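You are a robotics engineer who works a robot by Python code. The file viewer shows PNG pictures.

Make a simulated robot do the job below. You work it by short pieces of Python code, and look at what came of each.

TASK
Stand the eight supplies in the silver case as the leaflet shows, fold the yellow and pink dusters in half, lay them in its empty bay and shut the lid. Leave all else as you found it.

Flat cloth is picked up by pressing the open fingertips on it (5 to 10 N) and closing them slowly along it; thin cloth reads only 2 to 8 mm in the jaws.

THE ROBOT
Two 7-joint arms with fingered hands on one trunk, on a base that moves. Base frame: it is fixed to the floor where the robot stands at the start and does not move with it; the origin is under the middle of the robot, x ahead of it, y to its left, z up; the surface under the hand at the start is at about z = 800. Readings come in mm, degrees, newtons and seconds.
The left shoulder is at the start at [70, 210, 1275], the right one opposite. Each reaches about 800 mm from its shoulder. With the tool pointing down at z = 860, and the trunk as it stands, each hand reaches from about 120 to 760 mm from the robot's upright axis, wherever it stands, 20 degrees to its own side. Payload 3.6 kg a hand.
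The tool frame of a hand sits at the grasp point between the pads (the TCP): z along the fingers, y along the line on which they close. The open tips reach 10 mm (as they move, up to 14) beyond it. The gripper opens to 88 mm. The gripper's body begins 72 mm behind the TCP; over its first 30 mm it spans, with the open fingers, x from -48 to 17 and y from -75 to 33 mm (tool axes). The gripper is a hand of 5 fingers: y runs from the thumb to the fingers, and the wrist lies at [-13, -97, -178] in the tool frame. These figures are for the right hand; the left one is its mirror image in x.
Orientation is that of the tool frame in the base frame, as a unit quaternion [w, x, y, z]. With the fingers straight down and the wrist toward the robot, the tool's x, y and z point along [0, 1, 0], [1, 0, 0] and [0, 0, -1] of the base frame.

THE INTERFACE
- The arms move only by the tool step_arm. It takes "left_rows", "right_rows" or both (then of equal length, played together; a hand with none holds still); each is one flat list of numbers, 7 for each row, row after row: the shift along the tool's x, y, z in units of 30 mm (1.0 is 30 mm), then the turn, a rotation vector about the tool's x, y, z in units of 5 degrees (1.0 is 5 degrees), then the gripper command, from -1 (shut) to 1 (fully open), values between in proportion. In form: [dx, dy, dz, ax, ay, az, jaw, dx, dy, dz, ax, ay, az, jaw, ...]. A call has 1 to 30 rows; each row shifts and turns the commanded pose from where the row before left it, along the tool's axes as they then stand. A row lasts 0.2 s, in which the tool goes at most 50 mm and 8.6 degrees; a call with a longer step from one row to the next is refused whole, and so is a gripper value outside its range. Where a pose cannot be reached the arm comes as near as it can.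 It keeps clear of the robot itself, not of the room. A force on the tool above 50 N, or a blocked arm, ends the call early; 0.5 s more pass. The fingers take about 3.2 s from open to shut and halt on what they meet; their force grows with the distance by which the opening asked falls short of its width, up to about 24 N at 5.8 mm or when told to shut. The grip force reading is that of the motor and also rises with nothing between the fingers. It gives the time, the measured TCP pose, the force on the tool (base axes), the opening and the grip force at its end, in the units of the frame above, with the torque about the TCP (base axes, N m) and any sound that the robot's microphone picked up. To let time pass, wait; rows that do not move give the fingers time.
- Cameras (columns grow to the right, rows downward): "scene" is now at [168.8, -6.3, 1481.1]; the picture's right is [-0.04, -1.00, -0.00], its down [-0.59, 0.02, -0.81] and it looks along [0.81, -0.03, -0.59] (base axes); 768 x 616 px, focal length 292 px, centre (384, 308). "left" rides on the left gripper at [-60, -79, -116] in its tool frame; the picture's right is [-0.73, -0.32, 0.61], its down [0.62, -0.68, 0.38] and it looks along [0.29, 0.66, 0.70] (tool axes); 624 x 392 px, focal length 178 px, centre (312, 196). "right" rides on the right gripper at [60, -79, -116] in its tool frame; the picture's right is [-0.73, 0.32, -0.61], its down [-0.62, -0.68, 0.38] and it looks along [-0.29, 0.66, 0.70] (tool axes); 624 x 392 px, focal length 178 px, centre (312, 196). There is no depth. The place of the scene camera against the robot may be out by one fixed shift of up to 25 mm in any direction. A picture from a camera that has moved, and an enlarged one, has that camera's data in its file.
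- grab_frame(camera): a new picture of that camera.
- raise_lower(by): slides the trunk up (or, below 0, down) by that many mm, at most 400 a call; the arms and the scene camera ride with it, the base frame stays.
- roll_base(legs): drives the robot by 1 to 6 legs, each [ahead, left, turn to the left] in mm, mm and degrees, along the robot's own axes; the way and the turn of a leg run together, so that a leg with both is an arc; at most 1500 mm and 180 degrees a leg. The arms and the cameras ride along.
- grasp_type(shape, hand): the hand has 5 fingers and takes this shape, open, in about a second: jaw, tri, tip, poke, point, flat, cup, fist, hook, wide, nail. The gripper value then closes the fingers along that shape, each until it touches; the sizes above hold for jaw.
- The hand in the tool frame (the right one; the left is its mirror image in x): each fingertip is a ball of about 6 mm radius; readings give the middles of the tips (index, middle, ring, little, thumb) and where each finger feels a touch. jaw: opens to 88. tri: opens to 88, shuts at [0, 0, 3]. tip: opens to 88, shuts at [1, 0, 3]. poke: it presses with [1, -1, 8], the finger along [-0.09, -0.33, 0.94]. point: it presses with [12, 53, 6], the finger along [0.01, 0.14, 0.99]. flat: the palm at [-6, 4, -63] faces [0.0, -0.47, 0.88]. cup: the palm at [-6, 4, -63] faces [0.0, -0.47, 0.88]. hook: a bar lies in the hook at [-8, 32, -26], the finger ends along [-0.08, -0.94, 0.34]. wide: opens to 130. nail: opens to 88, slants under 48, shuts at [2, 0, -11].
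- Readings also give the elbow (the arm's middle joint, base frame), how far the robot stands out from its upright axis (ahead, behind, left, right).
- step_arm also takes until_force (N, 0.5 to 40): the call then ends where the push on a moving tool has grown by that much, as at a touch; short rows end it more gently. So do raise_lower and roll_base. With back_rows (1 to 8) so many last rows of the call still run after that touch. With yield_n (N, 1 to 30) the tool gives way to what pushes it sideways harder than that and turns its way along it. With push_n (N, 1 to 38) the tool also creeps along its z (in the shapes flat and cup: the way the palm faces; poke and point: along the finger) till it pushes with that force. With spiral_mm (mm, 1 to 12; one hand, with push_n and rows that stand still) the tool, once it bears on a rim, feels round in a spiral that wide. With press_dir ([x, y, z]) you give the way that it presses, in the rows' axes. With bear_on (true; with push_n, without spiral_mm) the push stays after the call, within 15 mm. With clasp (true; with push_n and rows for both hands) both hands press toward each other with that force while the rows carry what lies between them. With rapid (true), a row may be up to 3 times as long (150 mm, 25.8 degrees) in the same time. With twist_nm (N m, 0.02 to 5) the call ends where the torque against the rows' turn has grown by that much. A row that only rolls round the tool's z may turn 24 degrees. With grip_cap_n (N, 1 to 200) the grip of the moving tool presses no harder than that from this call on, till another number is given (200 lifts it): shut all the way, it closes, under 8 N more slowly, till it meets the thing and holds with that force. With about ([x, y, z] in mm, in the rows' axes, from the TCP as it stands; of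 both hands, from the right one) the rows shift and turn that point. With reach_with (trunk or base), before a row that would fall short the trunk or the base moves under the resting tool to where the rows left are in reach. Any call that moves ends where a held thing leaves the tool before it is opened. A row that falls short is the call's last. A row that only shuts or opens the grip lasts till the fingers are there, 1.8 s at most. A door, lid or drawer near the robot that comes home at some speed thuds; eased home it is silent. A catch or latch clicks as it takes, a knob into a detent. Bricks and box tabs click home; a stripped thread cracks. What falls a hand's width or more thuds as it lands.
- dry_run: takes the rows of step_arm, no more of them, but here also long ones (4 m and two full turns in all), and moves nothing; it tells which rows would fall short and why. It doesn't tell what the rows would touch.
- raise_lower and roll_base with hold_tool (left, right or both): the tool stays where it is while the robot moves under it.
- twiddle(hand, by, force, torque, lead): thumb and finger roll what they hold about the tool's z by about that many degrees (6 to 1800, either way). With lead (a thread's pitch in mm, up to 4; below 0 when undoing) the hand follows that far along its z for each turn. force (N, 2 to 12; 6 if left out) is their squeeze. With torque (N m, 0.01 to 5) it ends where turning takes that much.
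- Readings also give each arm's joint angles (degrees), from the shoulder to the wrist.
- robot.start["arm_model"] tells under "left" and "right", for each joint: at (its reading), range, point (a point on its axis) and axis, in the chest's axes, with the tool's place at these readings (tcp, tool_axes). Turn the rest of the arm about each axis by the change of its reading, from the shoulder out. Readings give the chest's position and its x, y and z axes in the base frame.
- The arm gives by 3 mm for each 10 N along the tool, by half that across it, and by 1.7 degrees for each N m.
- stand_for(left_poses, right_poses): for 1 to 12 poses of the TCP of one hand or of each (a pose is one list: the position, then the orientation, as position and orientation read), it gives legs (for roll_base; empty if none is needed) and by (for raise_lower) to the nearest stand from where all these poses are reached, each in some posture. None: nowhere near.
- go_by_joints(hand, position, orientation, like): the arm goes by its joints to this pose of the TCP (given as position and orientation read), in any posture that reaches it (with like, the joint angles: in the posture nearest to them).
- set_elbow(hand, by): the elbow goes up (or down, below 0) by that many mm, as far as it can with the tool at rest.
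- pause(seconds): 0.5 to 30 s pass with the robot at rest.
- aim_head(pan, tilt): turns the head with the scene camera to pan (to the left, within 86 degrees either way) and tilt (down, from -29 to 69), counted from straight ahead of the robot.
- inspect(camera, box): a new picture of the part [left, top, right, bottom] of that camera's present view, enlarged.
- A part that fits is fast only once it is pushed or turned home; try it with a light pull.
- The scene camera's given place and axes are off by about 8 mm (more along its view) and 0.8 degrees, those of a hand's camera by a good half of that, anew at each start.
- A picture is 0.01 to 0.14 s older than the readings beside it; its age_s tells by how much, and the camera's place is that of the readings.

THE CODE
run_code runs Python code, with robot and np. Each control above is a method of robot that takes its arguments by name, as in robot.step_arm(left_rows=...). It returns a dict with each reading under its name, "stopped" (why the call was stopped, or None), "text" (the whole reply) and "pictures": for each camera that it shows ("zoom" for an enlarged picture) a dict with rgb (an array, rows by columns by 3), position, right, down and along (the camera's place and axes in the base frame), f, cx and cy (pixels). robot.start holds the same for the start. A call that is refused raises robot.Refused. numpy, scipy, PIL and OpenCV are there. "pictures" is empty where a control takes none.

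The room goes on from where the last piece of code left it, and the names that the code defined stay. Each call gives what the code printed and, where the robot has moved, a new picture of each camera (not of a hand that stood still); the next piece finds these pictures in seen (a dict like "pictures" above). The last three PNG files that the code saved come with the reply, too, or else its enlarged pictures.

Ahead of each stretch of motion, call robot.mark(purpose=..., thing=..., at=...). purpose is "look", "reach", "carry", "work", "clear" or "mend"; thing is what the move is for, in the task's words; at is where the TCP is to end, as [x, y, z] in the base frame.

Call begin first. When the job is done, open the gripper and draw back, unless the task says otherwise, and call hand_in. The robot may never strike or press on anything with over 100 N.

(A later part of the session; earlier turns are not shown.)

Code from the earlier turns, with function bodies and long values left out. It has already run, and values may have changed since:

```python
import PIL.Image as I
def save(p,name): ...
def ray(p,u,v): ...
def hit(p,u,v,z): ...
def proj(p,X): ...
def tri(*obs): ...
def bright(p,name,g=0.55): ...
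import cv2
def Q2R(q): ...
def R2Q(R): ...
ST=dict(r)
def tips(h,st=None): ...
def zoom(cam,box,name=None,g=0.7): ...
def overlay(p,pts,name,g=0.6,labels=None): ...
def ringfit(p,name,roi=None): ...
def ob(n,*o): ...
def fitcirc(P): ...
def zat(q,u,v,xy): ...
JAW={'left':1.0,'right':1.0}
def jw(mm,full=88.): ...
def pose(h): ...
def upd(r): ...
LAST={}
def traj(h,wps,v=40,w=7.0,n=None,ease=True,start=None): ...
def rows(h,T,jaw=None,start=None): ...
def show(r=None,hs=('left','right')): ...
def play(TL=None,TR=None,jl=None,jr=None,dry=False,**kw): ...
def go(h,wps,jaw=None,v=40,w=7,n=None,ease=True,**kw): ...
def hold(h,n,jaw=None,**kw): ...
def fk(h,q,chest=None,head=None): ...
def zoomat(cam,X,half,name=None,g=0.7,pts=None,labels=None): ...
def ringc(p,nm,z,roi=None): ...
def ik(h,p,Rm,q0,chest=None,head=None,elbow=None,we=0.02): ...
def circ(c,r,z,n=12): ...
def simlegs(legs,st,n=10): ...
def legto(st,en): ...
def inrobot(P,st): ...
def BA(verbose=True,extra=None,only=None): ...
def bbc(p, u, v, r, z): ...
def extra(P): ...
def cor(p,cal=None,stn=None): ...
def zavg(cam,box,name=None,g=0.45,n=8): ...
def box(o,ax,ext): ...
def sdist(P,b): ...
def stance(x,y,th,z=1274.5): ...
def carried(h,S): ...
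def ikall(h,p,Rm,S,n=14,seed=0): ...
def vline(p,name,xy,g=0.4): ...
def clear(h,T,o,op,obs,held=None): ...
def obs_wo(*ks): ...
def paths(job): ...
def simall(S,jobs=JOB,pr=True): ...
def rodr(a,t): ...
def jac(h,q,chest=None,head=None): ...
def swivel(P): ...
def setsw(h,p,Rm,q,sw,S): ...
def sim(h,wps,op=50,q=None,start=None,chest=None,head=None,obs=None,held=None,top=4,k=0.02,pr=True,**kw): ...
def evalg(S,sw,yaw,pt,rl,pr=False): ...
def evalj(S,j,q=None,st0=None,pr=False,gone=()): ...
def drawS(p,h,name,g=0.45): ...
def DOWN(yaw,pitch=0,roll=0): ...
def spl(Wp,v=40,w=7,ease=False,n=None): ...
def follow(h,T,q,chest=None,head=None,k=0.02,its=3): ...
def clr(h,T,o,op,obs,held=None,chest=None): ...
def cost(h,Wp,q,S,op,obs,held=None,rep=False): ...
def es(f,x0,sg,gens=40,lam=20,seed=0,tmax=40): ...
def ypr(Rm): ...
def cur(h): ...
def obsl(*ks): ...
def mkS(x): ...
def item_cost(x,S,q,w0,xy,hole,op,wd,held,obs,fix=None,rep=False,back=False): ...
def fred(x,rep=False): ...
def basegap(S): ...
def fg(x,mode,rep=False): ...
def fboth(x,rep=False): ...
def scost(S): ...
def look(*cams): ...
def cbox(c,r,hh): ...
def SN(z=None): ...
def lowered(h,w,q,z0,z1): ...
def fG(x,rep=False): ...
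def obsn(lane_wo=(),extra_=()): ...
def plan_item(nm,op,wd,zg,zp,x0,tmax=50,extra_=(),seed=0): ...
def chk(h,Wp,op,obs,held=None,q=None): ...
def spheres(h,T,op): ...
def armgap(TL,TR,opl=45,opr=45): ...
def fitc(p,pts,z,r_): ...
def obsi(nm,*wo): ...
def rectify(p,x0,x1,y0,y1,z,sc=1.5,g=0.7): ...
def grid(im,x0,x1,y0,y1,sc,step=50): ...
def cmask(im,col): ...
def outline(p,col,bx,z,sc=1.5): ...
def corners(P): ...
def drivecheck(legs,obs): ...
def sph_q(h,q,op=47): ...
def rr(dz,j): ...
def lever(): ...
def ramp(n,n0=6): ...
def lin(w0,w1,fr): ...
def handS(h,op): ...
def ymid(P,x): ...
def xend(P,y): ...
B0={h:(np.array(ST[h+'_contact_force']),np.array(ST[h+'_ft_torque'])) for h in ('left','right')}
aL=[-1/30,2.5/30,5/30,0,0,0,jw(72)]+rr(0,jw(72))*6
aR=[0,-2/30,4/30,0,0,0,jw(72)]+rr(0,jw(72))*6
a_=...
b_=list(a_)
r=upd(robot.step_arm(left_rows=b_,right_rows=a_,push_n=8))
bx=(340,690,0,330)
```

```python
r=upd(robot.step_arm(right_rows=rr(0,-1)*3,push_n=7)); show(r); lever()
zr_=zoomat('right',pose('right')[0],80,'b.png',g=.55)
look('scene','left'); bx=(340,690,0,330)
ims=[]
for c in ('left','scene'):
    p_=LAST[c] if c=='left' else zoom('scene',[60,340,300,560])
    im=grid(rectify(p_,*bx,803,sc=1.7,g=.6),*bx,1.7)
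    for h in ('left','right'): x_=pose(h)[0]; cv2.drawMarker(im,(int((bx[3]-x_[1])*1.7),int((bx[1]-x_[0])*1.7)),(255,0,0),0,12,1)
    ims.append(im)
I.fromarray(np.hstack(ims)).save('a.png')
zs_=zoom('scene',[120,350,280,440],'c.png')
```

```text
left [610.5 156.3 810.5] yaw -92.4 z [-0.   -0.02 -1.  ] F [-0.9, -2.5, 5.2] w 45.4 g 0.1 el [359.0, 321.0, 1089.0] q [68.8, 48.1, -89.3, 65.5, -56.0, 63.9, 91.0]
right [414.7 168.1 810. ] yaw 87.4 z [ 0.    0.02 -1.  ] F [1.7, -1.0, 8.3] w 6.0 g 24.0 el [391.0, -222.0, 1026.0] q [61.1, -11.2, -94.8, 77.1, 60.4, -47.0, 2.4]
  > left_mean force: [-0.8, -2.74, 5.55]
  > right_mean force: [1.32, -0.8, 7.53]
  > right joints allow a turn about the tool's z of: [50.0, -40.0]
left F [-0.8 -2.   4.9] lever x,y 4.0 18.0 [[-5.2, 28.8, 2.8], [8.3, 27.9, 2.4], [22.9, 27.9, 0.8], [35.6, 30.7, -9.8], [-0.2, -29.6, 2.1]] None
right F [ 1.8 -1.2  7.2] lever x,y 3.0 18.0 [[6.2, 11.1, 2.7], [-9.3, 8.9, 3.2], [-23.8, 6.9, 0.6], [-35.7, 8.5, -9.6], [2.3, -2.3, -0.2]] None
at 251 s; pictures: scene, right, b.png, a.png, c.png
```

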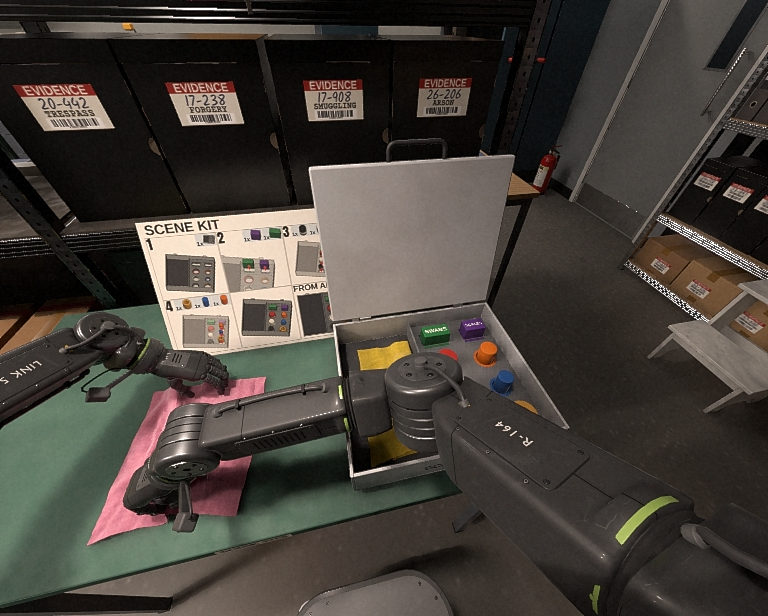

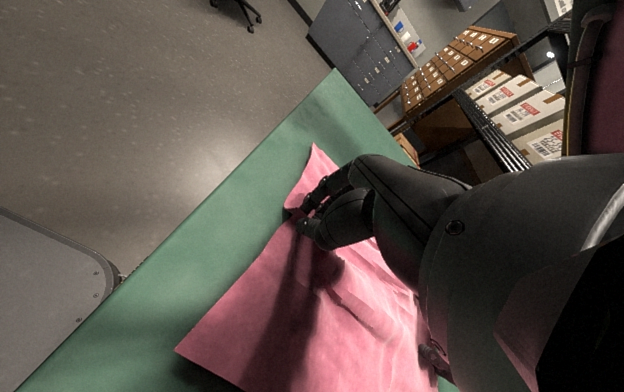

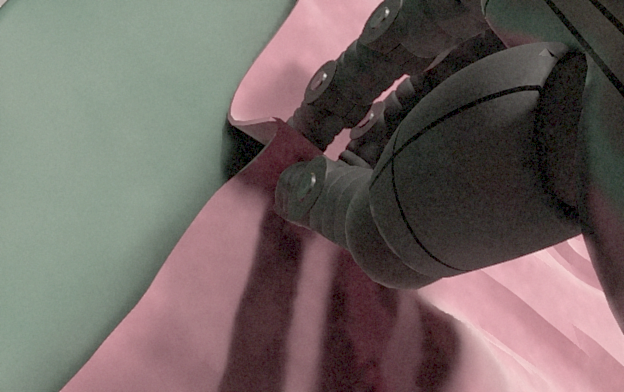

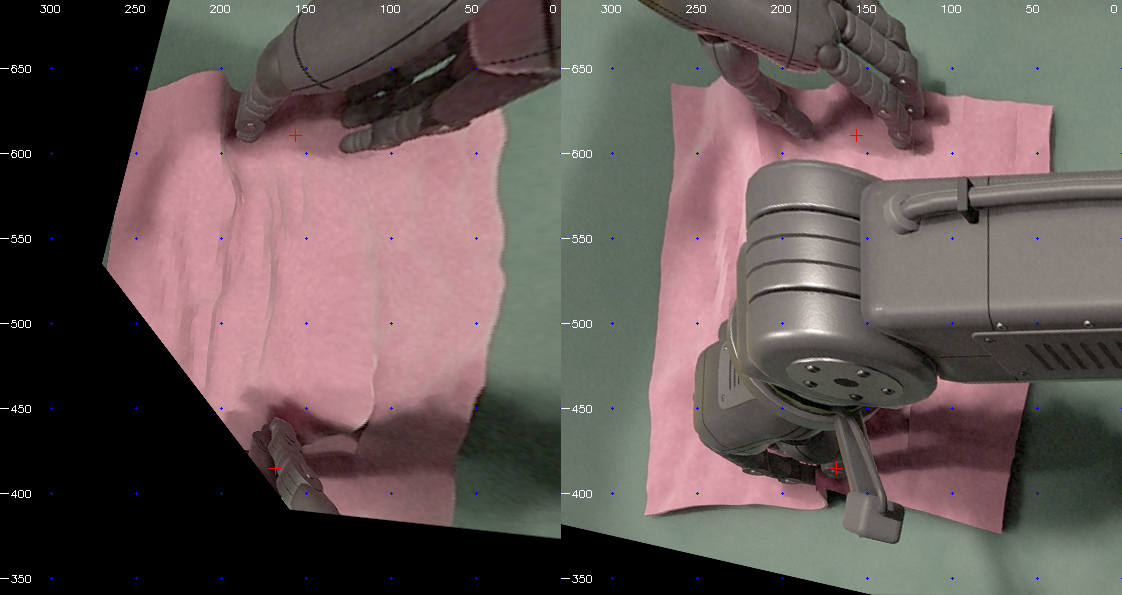

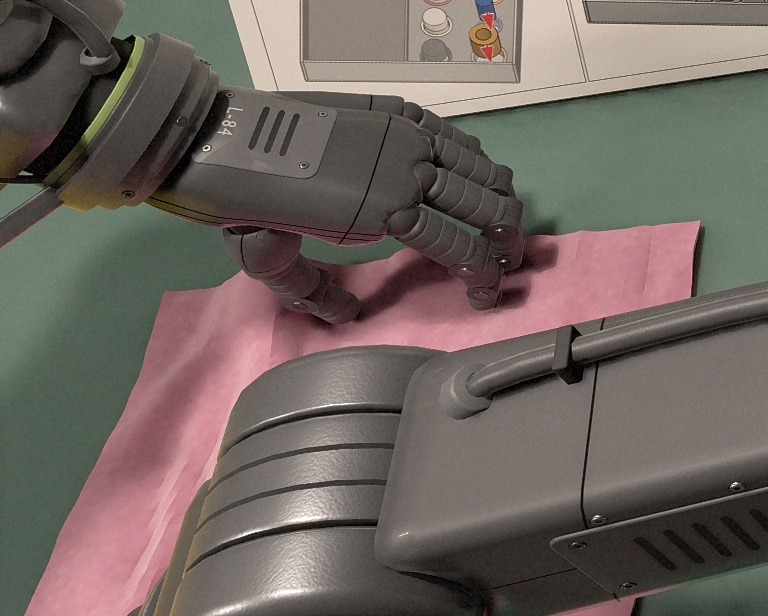

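```python
print(cur('left'), cur('right'), JAW)
print({k:(v if not isinstance(v,(dict,str)) else '...') for k,v in ST.items()})
```

```text
[np.float64(610.5), np.float64(156.3), np.float64(810.5), np.float64(-92.4062638531689), np.float64(1.0308415734398535), np.float64(0.02165000962172133)] [np.float64(414.7), np.float64(168.1), np.float64(810.0), np.float64(87.36567786940809), np.float64(1.0333842985348989), np.float64(-0.09083042898189927)] {'left': -1, 'right': -1}
{'stopped': None, 'text': '...', 'time_s': 251.2, 'left_position': [610.5, 156.3, 810.5], 'left_orientation': [0.009, 1.0, -0.021, 0.0], 'left_contact_force': [-0.9, -2.5, 5.2], 'left_ft_torque': [0.18, -0.05, 0.03], 'left_width': 45.4, 'left_finger_force': 0.1, 'left_shape': '...', 'left_fingertips': [[-5.2, 28.8, 2.8], [8.3, 27.9, 2.4], [22.9, 27.9, 0.8], [35.6, 30.7, -9.8], [-0.2, -29.6, 2.1]], 'left_joint angles': [68.8, 48.1, -89.3, 65.5, -56.0, 63.9, 91.0], 'left_elbow': [359.0, 321.0, 1089.0], 'right_position': [414.7, 168.1, 810.0], 'right_orientation': [0.001, 0.023, 1.0, 0.009], 'right_contact_force': [1.7, -1.0, 8.3], 'right_ft_torque': [0.03, -0.06, -0.04], 'right_width': 6.0, 'right_finger_force': 24.0, 'right_shape': '...', 'right_fingertips': [[6.2, 11.1, 2.7], [-9.3, 8.9, 3.2], [-23.8, 6.9, 0.6], [-35.7, 8.5, -9.6], [2.3, -2.3, -0.2]], 'right_joint angles': [61.1, -11.2, -94.8, 77.1, 60.4, -47.0, 2.4], 'right_elbow': [391.0, -222.0, 1026.0], 'trunk travel left (down, up)': [-706.0, 234.0], 'robot x, y, heading': [64.3, -92.8, -1.5], 'stands out': [590.0, 270.0, 480.0, 270.0], 'chest position': [69.3, -90.2, 1170.6], 'chest axes': [[0.9997, -0.026, -0.0022], [0.026, 0.9997, -0.0005], [0.0022, 0.0004, 1.0]], 'head pan, tilt': [-12.0, 45.0], 'pictures': '...', "right joints allow a turn about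 the tool's z of": [50.0, -40.0], 'taken': '...', 'left_mean force': [-0.8, -2.74, 5.55], 'right_mean force': [1.32, -0.8, 7.53], 'right_touch': [[4.1, 16.5, 3.6], [-5.2, 15.4, 4.1], None, None, [-0.6, -18.6, 2.7]], 'stopped in row 8 (right hand)': '...', 'stopped in row 4 (right hand)': '...', "left joints allow a turn about the tool's z of": [30.0, -40.0], 'left_touch': [[-6.5, 16.1, 3.8], [6.8, 15.8, 3.8], None, None, [-0.2, -23.5, 2.3]], 'cut short': '...', 'stopped in row 10 (right hand)': '...', 'stopped in row 10 (left hand)': '...', 'stopped in row 9 (left hand)': '...', 'stopped in row 9 (right hand)': '...', 'stopped in row 6 (right hand)': '...', 'stopped in row 4 (left hand)': '...', 'stopped in row 6 (left hand)': '...'}
at 251 s; pictures: none, as the robot has not moved
```

```python
look('scene','left','right')
z=zoomat('scene',[520,160,803],90,'a.png',0.7)
im=grid(rectify(z,350,700,0,340,803,2,0.7),350,700,0,340,2); Image.fromarray(im).save('b.png')
zl=zoom('left',[0,0,624,392],'c.png',0.7)
```

```text
Traceback (most recent call last):
  File "code117", line 3, in <module>
    im=grid(rectify(z,350,700,0,340,803,2,0.7),350,700,0,340,2); Image.fromarray(im).save('b.png')
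                                                                 ^^^^^
NameError: name 'Image' is not defined
at 251 s; pictures: a.png
```

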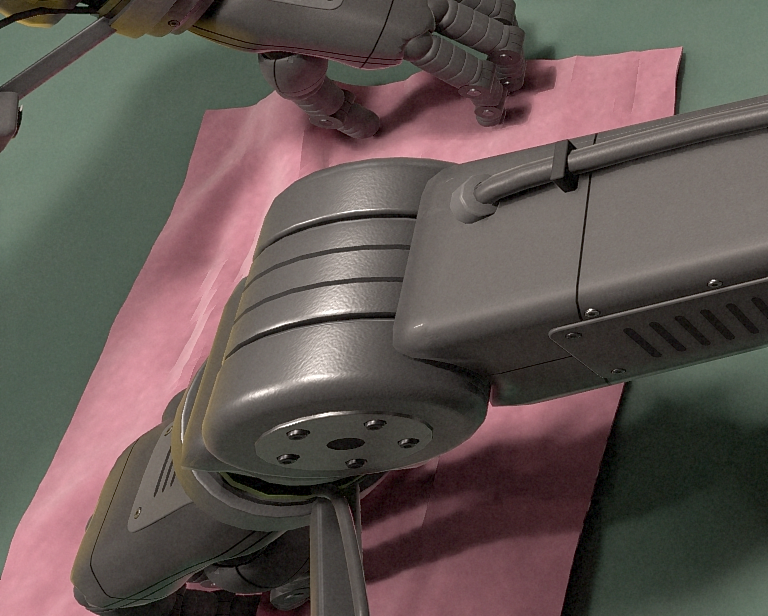

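```python
import PIL.Image as PI
im=grid(rectify(z,480,700,0,340,803,2.5,0.7),480,700,0,340,2.5); PI.fromarray(im).save('b.png')
zl=zoom('left',[0,0,624,392],'c.png',0.7)
im=grid(rectify(zl,480,700,0,340,803,2.5,0.7),480,700,0,340,2.5); PI.fromarray(im).save('d.png')
print(B0)
```

```text
{'left': (array([-0.1, -0.5,  0.3]), array([ 0.09, -0.03,  0.01])), 'right': (array([-0.1,  0.2,  1.1]), array([-0.1 , -0.04,  0.02]))}
at 251 s; pictures: b.png, c.png, d.png
```

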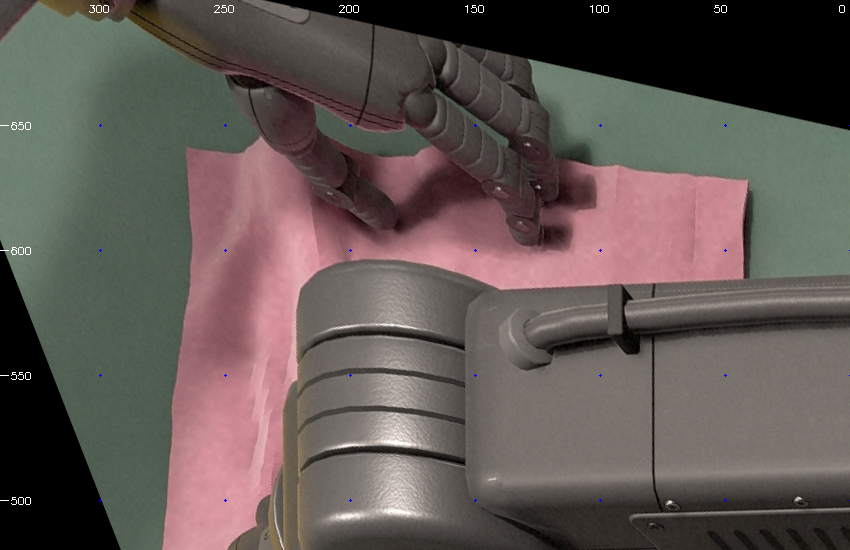

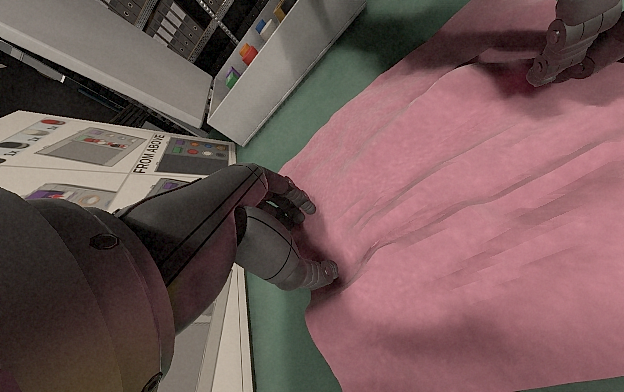

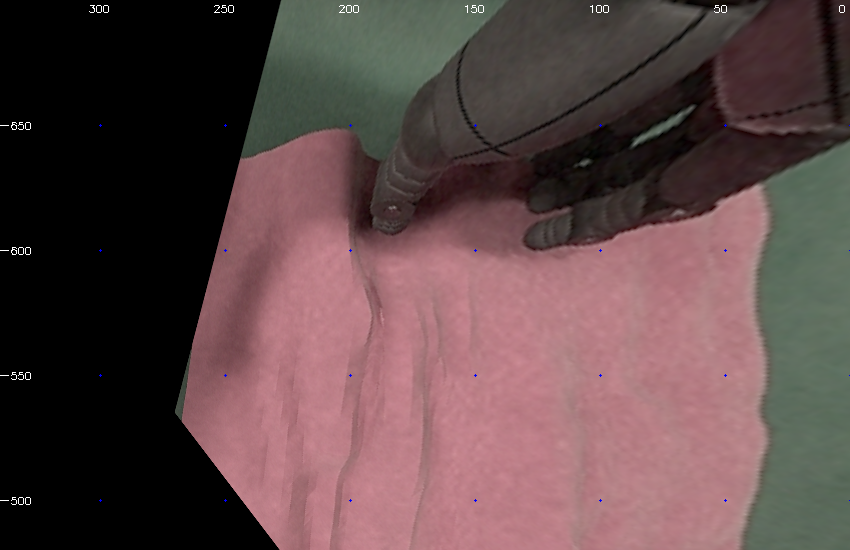

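```python
JAW['left']=jw(45.4)
robot.mark(purpose='mend',thing='pink duster',at=[607,165,811])
c=cur('left')
W=[c,[610,158,820,-92.4,1,0],[607,165,822,-92.4,1,0],[607,165,813.5,-92.4,1,0]]
T=[(np.array(w[:3]),DOWN(*w[3:])) for w in [W[1],[608.5,162,823,-92.4,1,0],W[2],[607,165,818,-92.4,1,0],W[3]]]
r=play(TL=T,jl=[jw(45.4),jw(60),jw(60),jw(60),jw(60)])
r=upd(robot.step_arm(left_rows=rr(0,jw(60))*4,push_n=8))
show(r); lever()
```

```text
left [607.2 167.1 810.3] yaw -92.3 z [-0.   -0.02 -1.  ] F [-1.0, -0.8, 6.4] w 58.9 g 0.0 el [354.0, 326.0, 1090.0] q [68.5, 49.3, -89.1, 65.6, -55.9, 64.4, 90.1]
right [414.5 168.2 810.1] yaw 87.5 z [ 0.    0.02 -1.  ] F [1.6, -0.6, 7.9] w 4.8 g 24.3 el [391.0, -222.0, 1026.0] q [61.1, -11.2, -94.8, 77.1, 60.4, -47.0, 2.4]
  > left_mean force: [-0.62, -0.97, 4.13]
  > right_mean force: [1.15, -0.56, 8.21]
  > left joints allow a turn about the tool's z of: [20.0, -50.0]
left F [-0.9 -0.3  6.1] lever x,y 8.0 25.0 [[-5.1, 36.1, 2.8], [9.3, 35.9, 3.1], [23.2, 35.9, 1.1], [34.6, 38.3, -10.8], [0.0, -36.8, 1.8]] None
right F [ 1.7 -0.8  6.8] lever x,y 1.0 26.0 [[7.5, 11.3, 3.2], [-10.1, 8.5, 4.1], [-23.0, 6.3, 0.7], [-35.4, 7.3, -10.5], [1.9, -1.5, 1.2]] None
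at 254 s; pictures: scene, left
```

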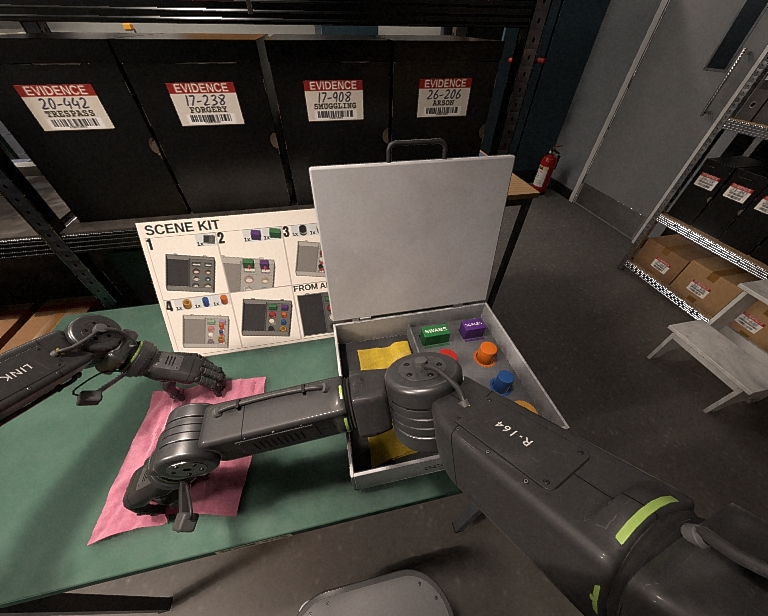

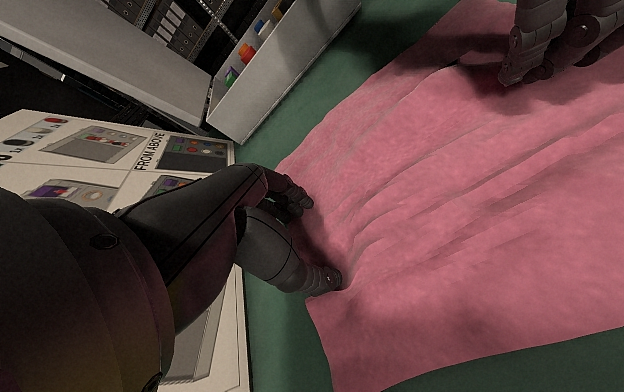

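```python
print(r['text'])
z=zoomat('scene',[610,165,803],45,'a.png',0.7)
zl=zoomat('left',[607,167,803],110,'c.png',0.7)
```

```text
time_s: 254.4
left_position: [607.2, 167.1, 810.3]
left_orientation: [0.008, 1.0, -0.02, 0.0]
left_contact_force: [-1.0, -0.8, 6.4]
left_mean force: [-0.62, -0.97, 4.13]
left_ft_torque: [0.24, -0.08, 0.06]
left_width: 58.9
left_finger_force: 0.0
left_shape: jaw
left_fingertips: [[-5.1, 36.1, 2.8], [9.3, 35.9, 3.1], [23.2, 35.9, 1.1], [34.6, 38.3, -10.8], [0.0, -36.8, 1.8]]
left_joint angles: [68.5, 49.3, -89.1, 65.6, -55.9, 64.4, 90.1]
left_elbow: [354.0, 326.0, 1090.0]
right_position: [414.5, 168.2, 810.1]
right_orientation: [0.001, 0.022, 1.0, 0.009]
right_contact_force: [1.6, -0.6, 7.9]
right_mean force: [1.15, -0.56, 8.21]
right_ft_torque: [0.08, -0.05, -0.01]
right_width: 4.8
right_finger_force: 24.3
right_shape: jaw
right_fingertips: [[7.5, 11.3, 3.2], [-10.1, 8.5, 4.1], [-23.0, 6.3, 0.7], [-35.4, 7.3, -10.5], [1.9, -1.5, 1.2]]
right_joint angles: [61.1, -11.2, -94.8, 77.1, 60.4, -47.0, 2.4]
right_elbow: [391.0, -222.0, 1026.0]
left joints allow a turn about the tool's z of: [20.0, -50.0]
trunk travel left (down, up): [-706.0, 234.0]
robot x, y, heading: [64.2, -92.9, -1.5]
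stands out: [590.0, 270.0, 490.0, 270.0]
chest position: [68.9, -89.9, 1170.7]
chest axes: [[0.9997, -0.026, -0.0019], [0.026, 0.9997, -0.0007], [0.0019, 0.0007, 1.0]]
head pan, tilt: [-12.0, 45.0]
at 254 s; pictures: a.png, c.png
```

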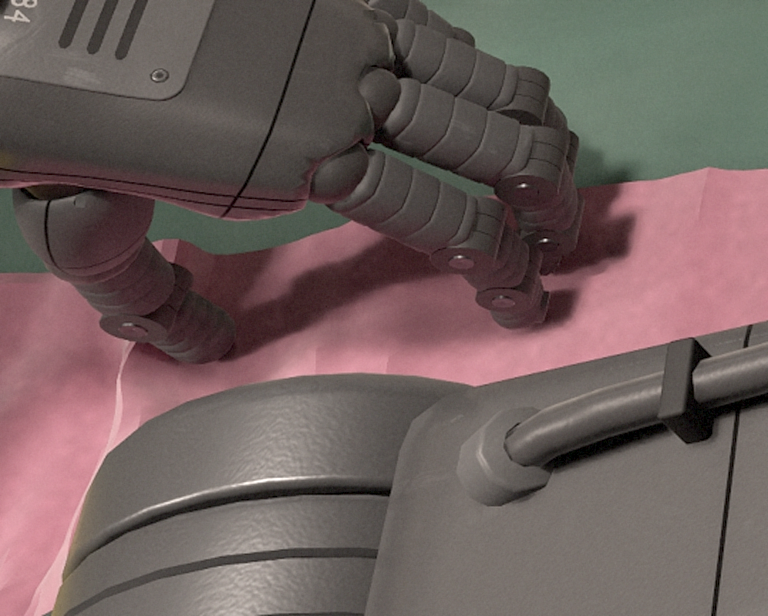

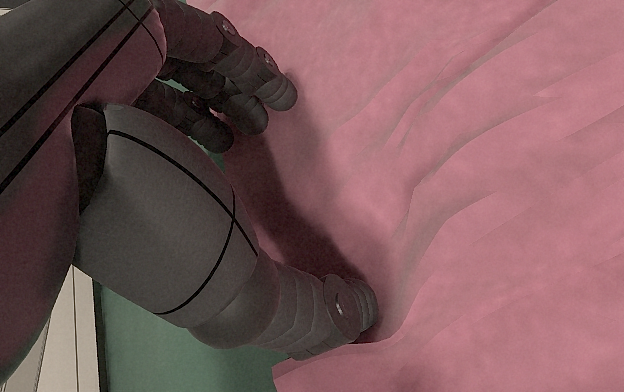

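```python
robot.mark(purpose='work',thing='pink duster',at=[607,167,810])
Rm=pose('left')[1]
from scipy.spatial.transform import Rotation as _R
dv=np.degrees(_R.from_matrix(DOWN(-92.4,1,0).T@DOWN(-92.4,0.2,0)).as_rotvec()); print(dv)
r=upd(robot.step_arm(left_rows=[0,0,0,dv[0]/5,dv[1]/5,dv[2]/5,jw(60)]+rr(0,jw(60))*2,push_n=8.5))
show(r,('left',)); lever()
F=np.array(ST['left_contact_force'])-B0['left'][0]; t=np.array(ST['left_ft_torque'])-B0['left'][1]; lv=t[0]/F[2]*1000
if abs(lv)<22 and F[2]>5:
    js=np.linspace(jw(60),jw(14),11)[1:]
    rw=[]
    for j in js: rw+=rr(0,float(j))
    rw+=rr(0,-1)*3
    r=upd(robot.step_arm(left_rows=rw,push_n=8)); JAW['left']=-1
    show(r); lever(); print(r['text'][:1200])
```

```text
[ 0.8 -0.  -0. ]
left [607.  166.6 810. ] yaw -92.2 z [ 0.   -0.01 -1.  ] F [-0.4, -0.8, 7.9] w 59.0 g 0.0 el [354.0, 326.0, 1090.0] q [68.7, 49.4, -89.4, 66.2, -56.6, 63.9, 90.8]
  > left_mean force: [-0.61, -0.49, 8.45]
  > right_mean force: [1.7, -0.52, 8.19]
  > left joints allow a turn about the tool's z of: [30.0, -40.0]
left F [-0.3 -0.3  7.6] lever x,y 1.0 9.0 [[-5.1, 36.1, 2.8], [8.4, 35.2, 2.9], [23.2, 35.9, 1.1], [34.6, 38.3, -10.8], [0.2, -35.8, 2.2]] None
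right F [ 1.6 -0.7  6.9] lever x,y 6.0 17.0 [[7.5, 11.3, 3.2], [-10.1, 8.5, 4.1], [-23.0, 6.3, 0.7], [-35.4, 7.3, -10.5], [1.9, -1.5, 1.2]] None
left [605.4 166.5 810.1] yaw -92.3 z [-0.   -0.01 -1.  ] F [-5.7, -1.9, 9.6] w 5.2 g 24.5 el [354.0, 326.0, 1090.0] q [68.5, 49.3, -89.2, 65.8, -56.2, 64.3, 90.5]
right [414.1 168.2 810.2] yaw 87.5 z [ 0.    0.02 -1.  ] F [3.6, -1.2, 7.3] w 4.7 g 23.4 el [391.0, -221.0, 1026.0] q [61.1, -11.2, -94.8, 76.9, 60.4, -47.0, 2.3]
  > left_mean force: [-0.04, -2.1, 7.7]
  > right_mean force: [1.61, -0.44, 7.99]
  > left joints allow a turn about the tool's z of: [30.0, -40.0]
left F [-5.6 -1.4  9.3] lever x,y -8.0 -12.0 [[-4.3, 9.7, 2.9], [10.1, 6.2, 2.3], [23.0, 3.0, 0.3], [36.0, 4.4, -9.9], [-0.1, 4.4, -2.7]] None
right F [ 3.7 -1.4  6.2] lever x,y -0.0 26.0 [[7.5, 11.3, 3.2], [-10.1, 8.5, 4.1], [-23.0, 6.3, 0.7], [-35.4, 7.3, -10.5], [1.0, -1.6, 1.1]] None
time_s: 261.1
left_position: [605.4, 166.5, 810.1]
left_orientation: [0.006, 1.0, -0.02, -0.001]
left_contact_force: [-5.7, -1.9, 9.6]
left_mean force: [-0.04, -2.1, 7.7]
left_ft_torque: [-0.02, 0.04, -0.05]
left_width: 5.2
left_finger_force: 24.5
left_shape: jaw
left_fingertips: [[-4.3, 9.7, 2.9], [10.1, 6.2, 2.3], [23.0, 3.0, 0.3], [36.0, 4.4, -9.9], [-0.1, 4.4, -2.7]]
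left_joint angles: [68.5, 49.3, -89.2, 65.8, -56.2, 64.3, 90.5]
left_elbow: [354.0, 326.0, 1090.0]
right_position: [414.1, 168.2, 810.2]
right_orientation: [0.002, 0.022, 1.0, 0.009]
right_contact_force: [3.6, -1.2, 7.3]
right_mean force: [1.61, -0.44, 7.99]
right_ft_torque: [0.06, -0.04, -0.02]
right_width: 4.7
right_finger_force: 23.4
right_shape: jaw
right_fingertips: [[7.5, 11.3, 3.2], [-10.1, 8.5, 4.1], [-23.0, 6.3, 0.7], [-35.4, 7.3, -10.5], [1.0, -1.6, 1.1]]
right_joint angles: [61.1, -11.2, -94.8, 76.9, 60.4, -47.0, 2.3]
right_elbow: [391.0, -221.0, 1026.0]
left joints allow a turn about the tool's z of: [30.0, -40.0]
trunk travel left (down, up): [-706.0, 234.0]
robot x, y, heading: [64.2, -92.9, -1.5]
stands out: [580.0, 270.0, 490.0, 270.0]
chest position: [67.7, -90.1, 1170.7]
chest axes: [[0.9997, -0.0
at 261 s; pictures: scene, left
```

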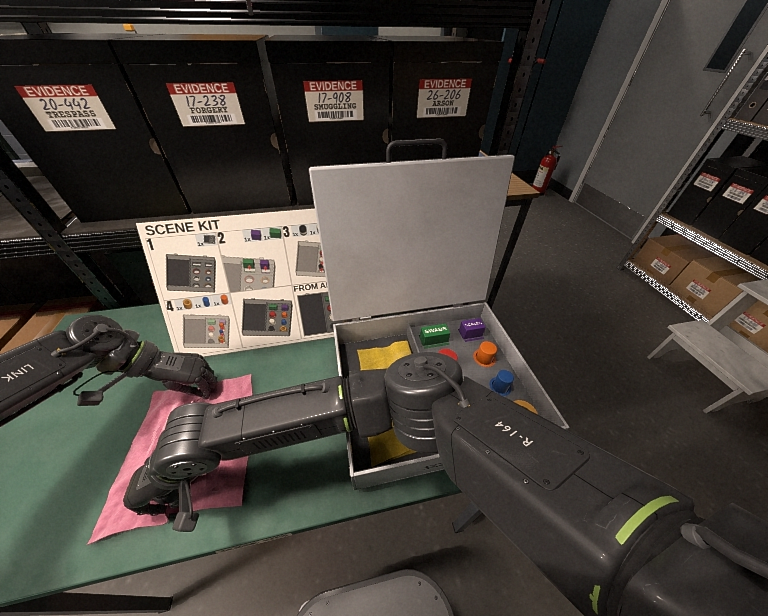

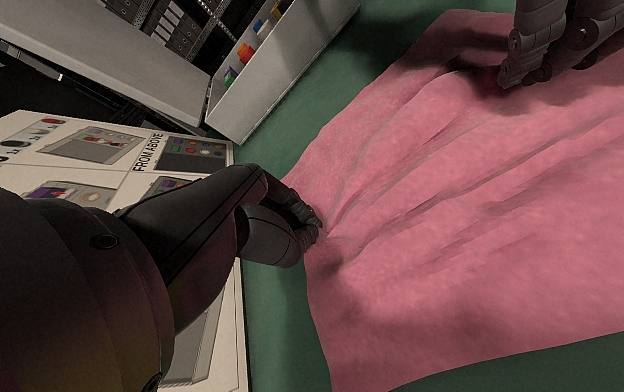

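```python
z=zoomat('scene',[520,160,803],100,'a.png',0.7)
im=grid(rectify(z,350,700,0,340,803,2,0.7),350,700,0,340,2); PI.fromarray(im).save('b.png')
zl=zoomat('left',[607,167,803],110,'c.png',0.7)
```

```text
at 261 s; pictures: a.png, b.png, c.png
```

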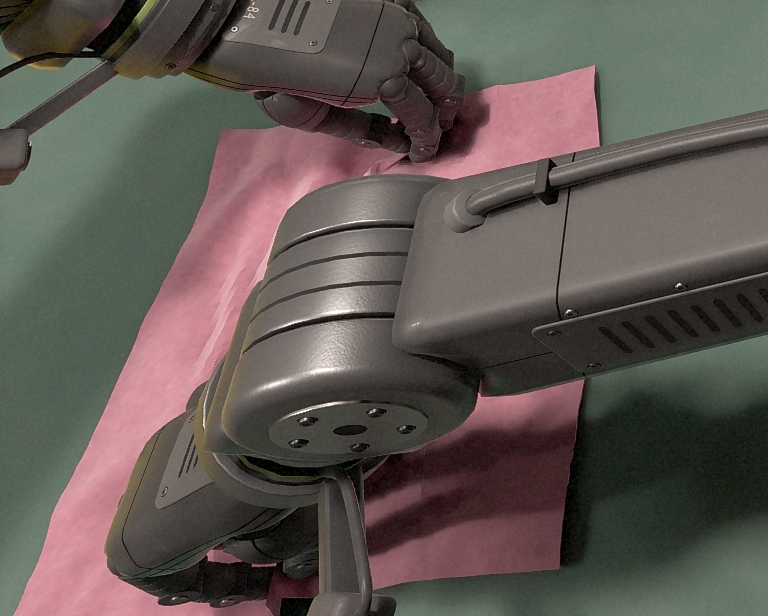

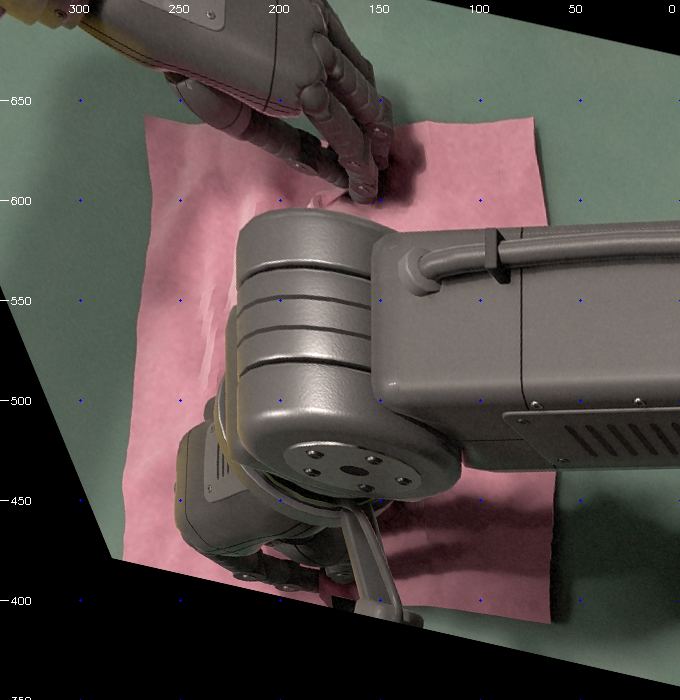

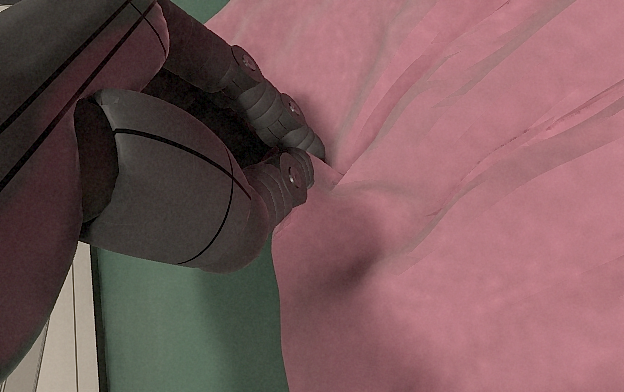

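```python
zr=zoomat('right',[600,165,805],70,'a.png',0.7)
zs=zoomat('scene',[615,175,805],45,'b.png',0.7)
zl=zoomat('left',[610,200,805],70,'c.png',0.7)
```

```text
at 261 s; pictures: a.png, b.png, c.png
```

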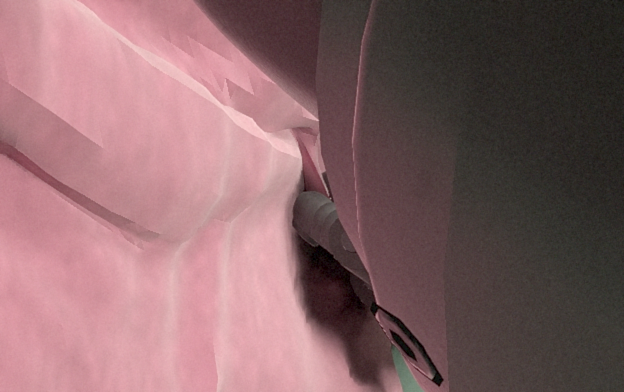

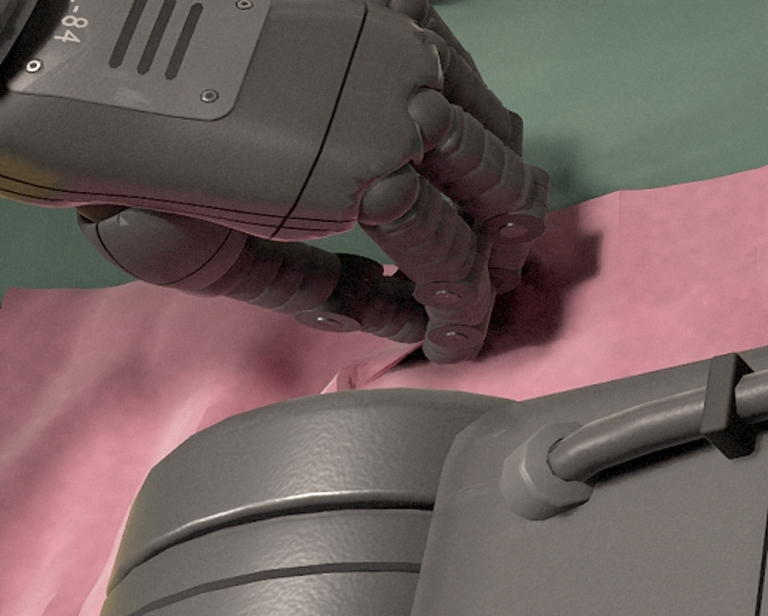

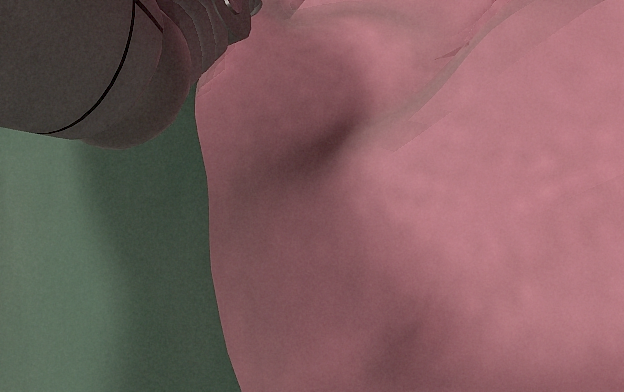

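```python
robot.mark(purpose='carry',thing='pink duster',at=[604,165,860])
cl,cr=cur('left'),cur('right')
fr=ramp(7,4)
TL=lin(cl,[604,165,858,-92,0.5,0],fr); TR=lin(cr,[416,168,858,87.8,0.5,0],fr)
r=play(TL,TR,-1,-1); show(r)
z=zoomat('scene',[520,160,813],110,'a.png',0.7)
im=grid(rectify(z,350,700,0,340,803,2,0.7),350,700,0,340,2); PI.fromarray(im).save('b.png')
```

```text
left [605.8 166.  853.4] yaw -92.3 z [-0.   -0.01 -1.  ] F [-0.2, -0.1, -0.1] w 3.2 g 24.4 el [348.0, 339.0, 1111.0] q [73.0, 52.7, -88.9, 72.3, -57.6, 66.2, 96.2]
right [416.2 168.6 854.1] yaw 88.1 z [-0.  0. -1.] F [-0.4, -0.1, 0.6] w 3.8 g 24.3 el [399.0, -223.0, 1041.0] q [63.8, -11.0, -90.0, 81.2, 61.9, -53.7, 3.1]
  > left joints allow a turn about the tool's z of: [20.0, -50.0]
  > right joints allow a turn about the tool's z of: [60.0, -40.0]
at 263 s; pictures: scene, right, left, a.png, b.png
```

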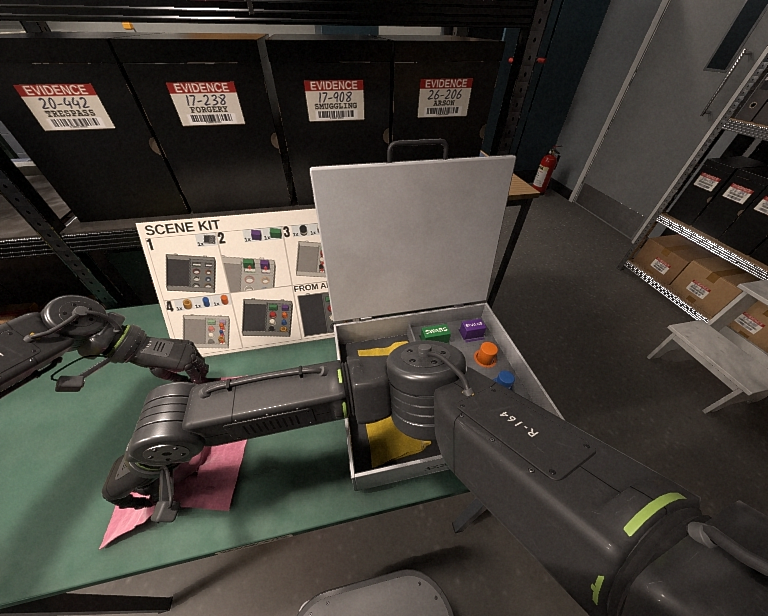

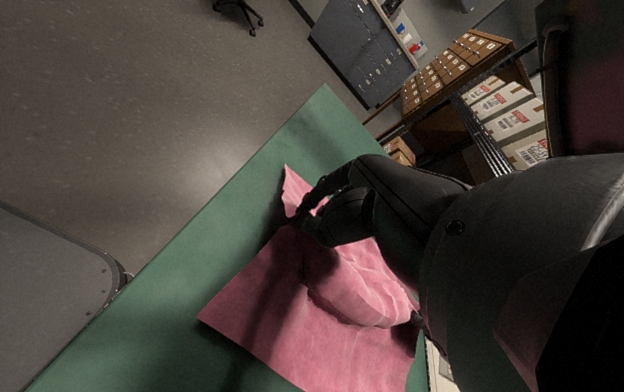

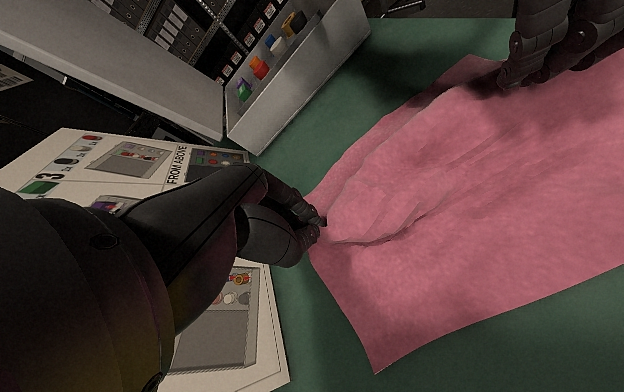

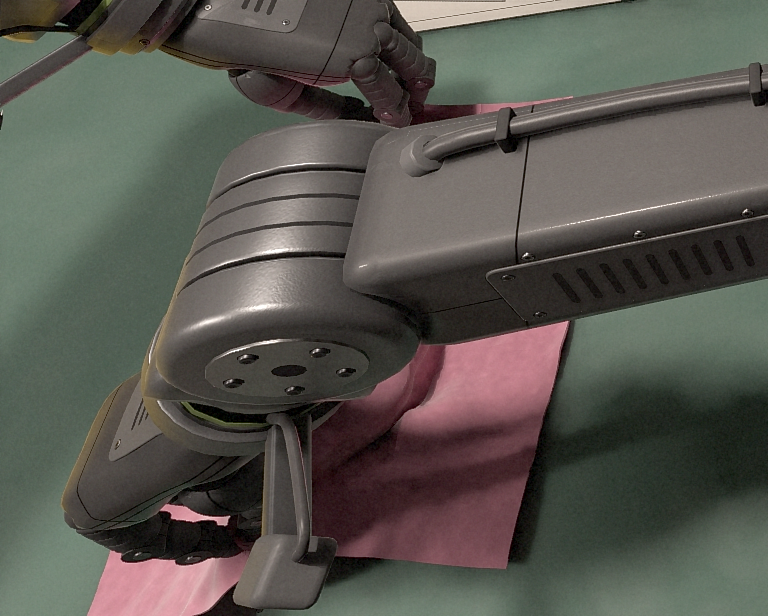

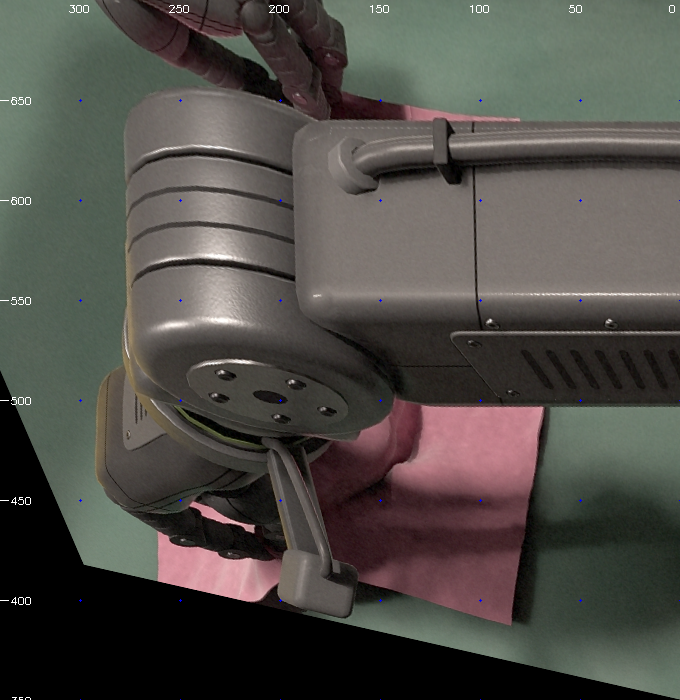

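```python
look('left','right','scene')
pl=LAST['left']; 
im=grid(rectify(pl,350,700,0,340,803,2,0.7),350,700,0,340,2); PI.fromarray(im).save('b.png')
pr=LAST['right']
im=grid(rectify(pr,350,700,0,340,803,2,0.7),350,700,0,340,2); PI.fromarray(im).save('c.png')
print(hit(cor(pl),375,375,802) if hit.__code__.co_argcount>=4 else hit(cor(pl),(375,375),802))
```

```text
[631.85 257.09 802.  ]
at 263 s; pictures: b.png, c.png
```

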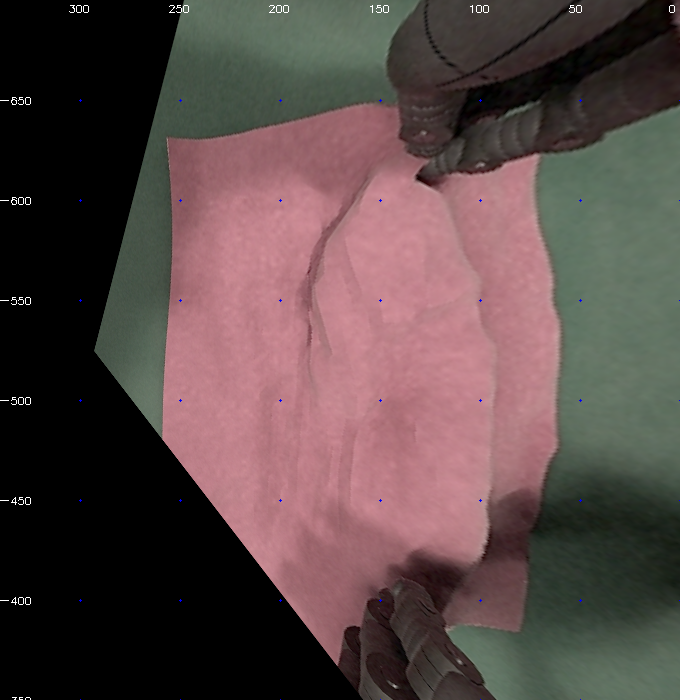

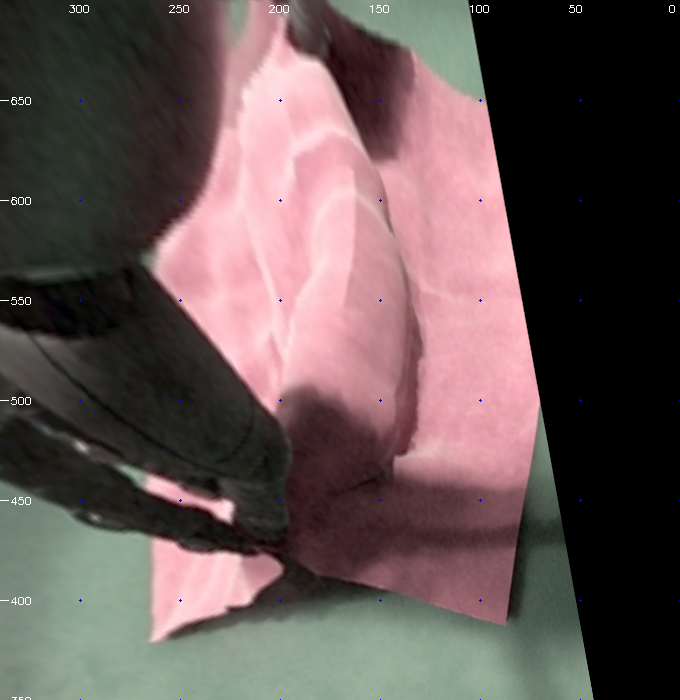

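```python
cl,cr=cur('left'),cur('right')
WL=[cl,[606,164,905,-92,0,0],[607,150,952,-91.7,0,0],[608,100,958,-91.5,0,0]]
WR=[cr,[417.5,166,905,88.2,0,0],[419,152,948,88.4,0,0],[420,104,954,88.5,0,0]]
TL=spl(WL,v=14,ease=True); TR=spl(WR,v=14,ease=True,n=len(TL))
play(TL,TR,-1,-1,dry=True)
print(armgap(TL,TR,0,0))
robot.mark(purpose='carry',thing='pink duster',at=[608,100,958])
r=play(TL,TR,-1,-1); show(r)
z=zoomat('scene',[520,100,880],130,'a.png',0.7)
```

```text
13 every row is in reach
left fingertips at the last pose, as now bent (base frame): [[601.0, 90.0, 954.0], [617.0, 93.0, 956.0], [631.0, 98.0, 958.0], [644.0, 95.0, 968.0], [607.0, 96.0, 960.0]]
right fingertips at the last pose, as now bent (base frame): [[412.0, 114.0, 951.0], [430.0, 112.0, 951.0], [443.0, 108.0, 953.0], [456.0, 110.0, 964.0], [419.0, 106.0, 955.0]]
[84. 84. 84. 84. 84. 84. 84. 84. 83. 83. 83. 82. 82.]
left [607.8 100.  958.3] yaw -91.3 z [ 0.  0. -1.] F [-0.3, 0.1, 0.3] w 3.2 g 24.7 el [361.0, 333.0, 1150.0] q [84.4, 51.3, -87.3, 83.8, -60.8, 69.3, 115.9]
right [419.8 103.5 953.7] yaw 88.1 z [ 0.    0.01 -1.  ] F [0.2, 0.4, 0.8] w 3.8 g 24.0 el [434.0, -288.0, 1115.0] q [79.5, 1.2, -87.3, 100.6, 73.3, -57.6, 11.0]
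  > left joints allow a turn about the tool's z of: [30.0, -40.0]
  > right joints allow a turn about the tool's z of: [80.0, -80.0]
at 266 s; pictures: scene, right, left, a.png
```

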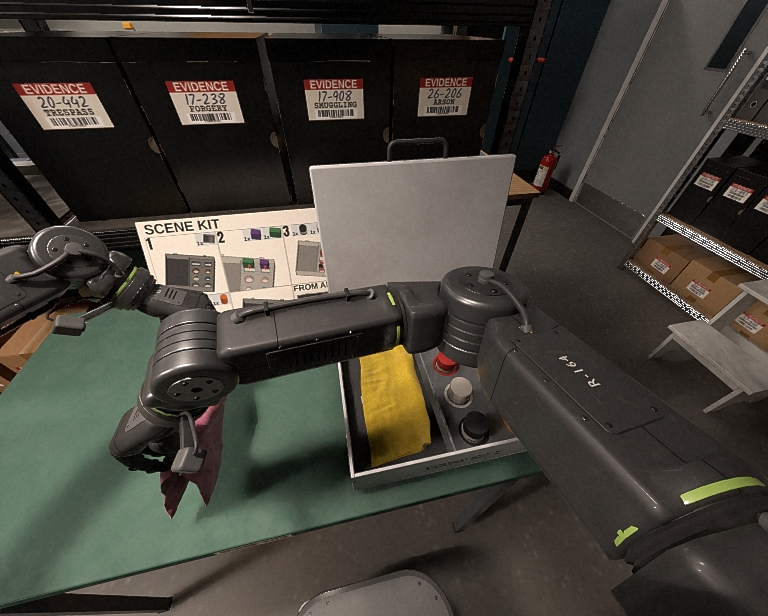

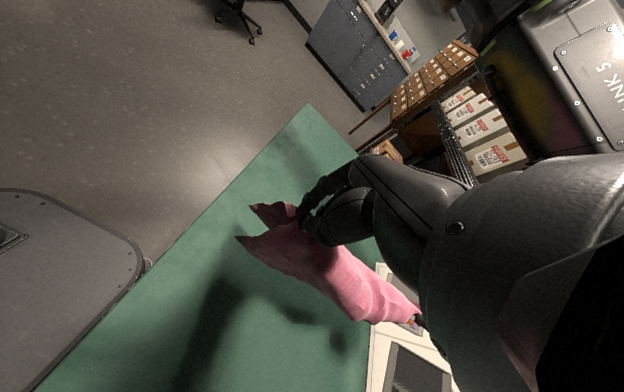

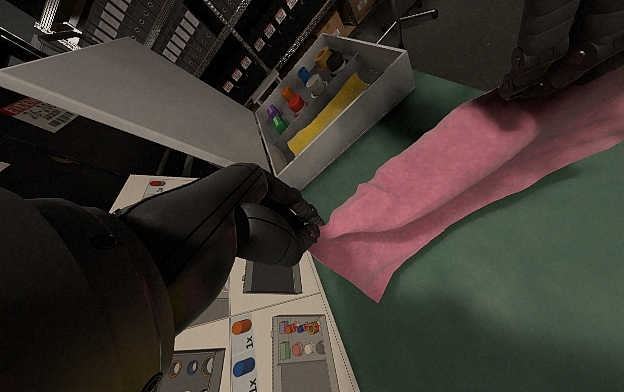

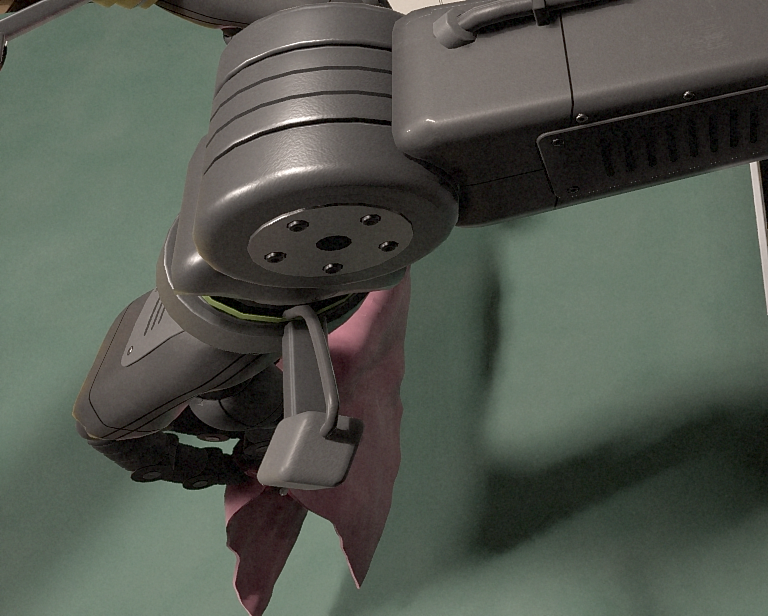

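```python
zr=zoom('right',[200,170,440,340],'b.png',0.7)
zl=zoom('left',[280,60,624,330],'c.png',0.7)
zs=zoom('scene',[120,390,280,530],'a.png',0.7)
```

```text
at 267 s; pictures: b.png, c.png, a.png
```

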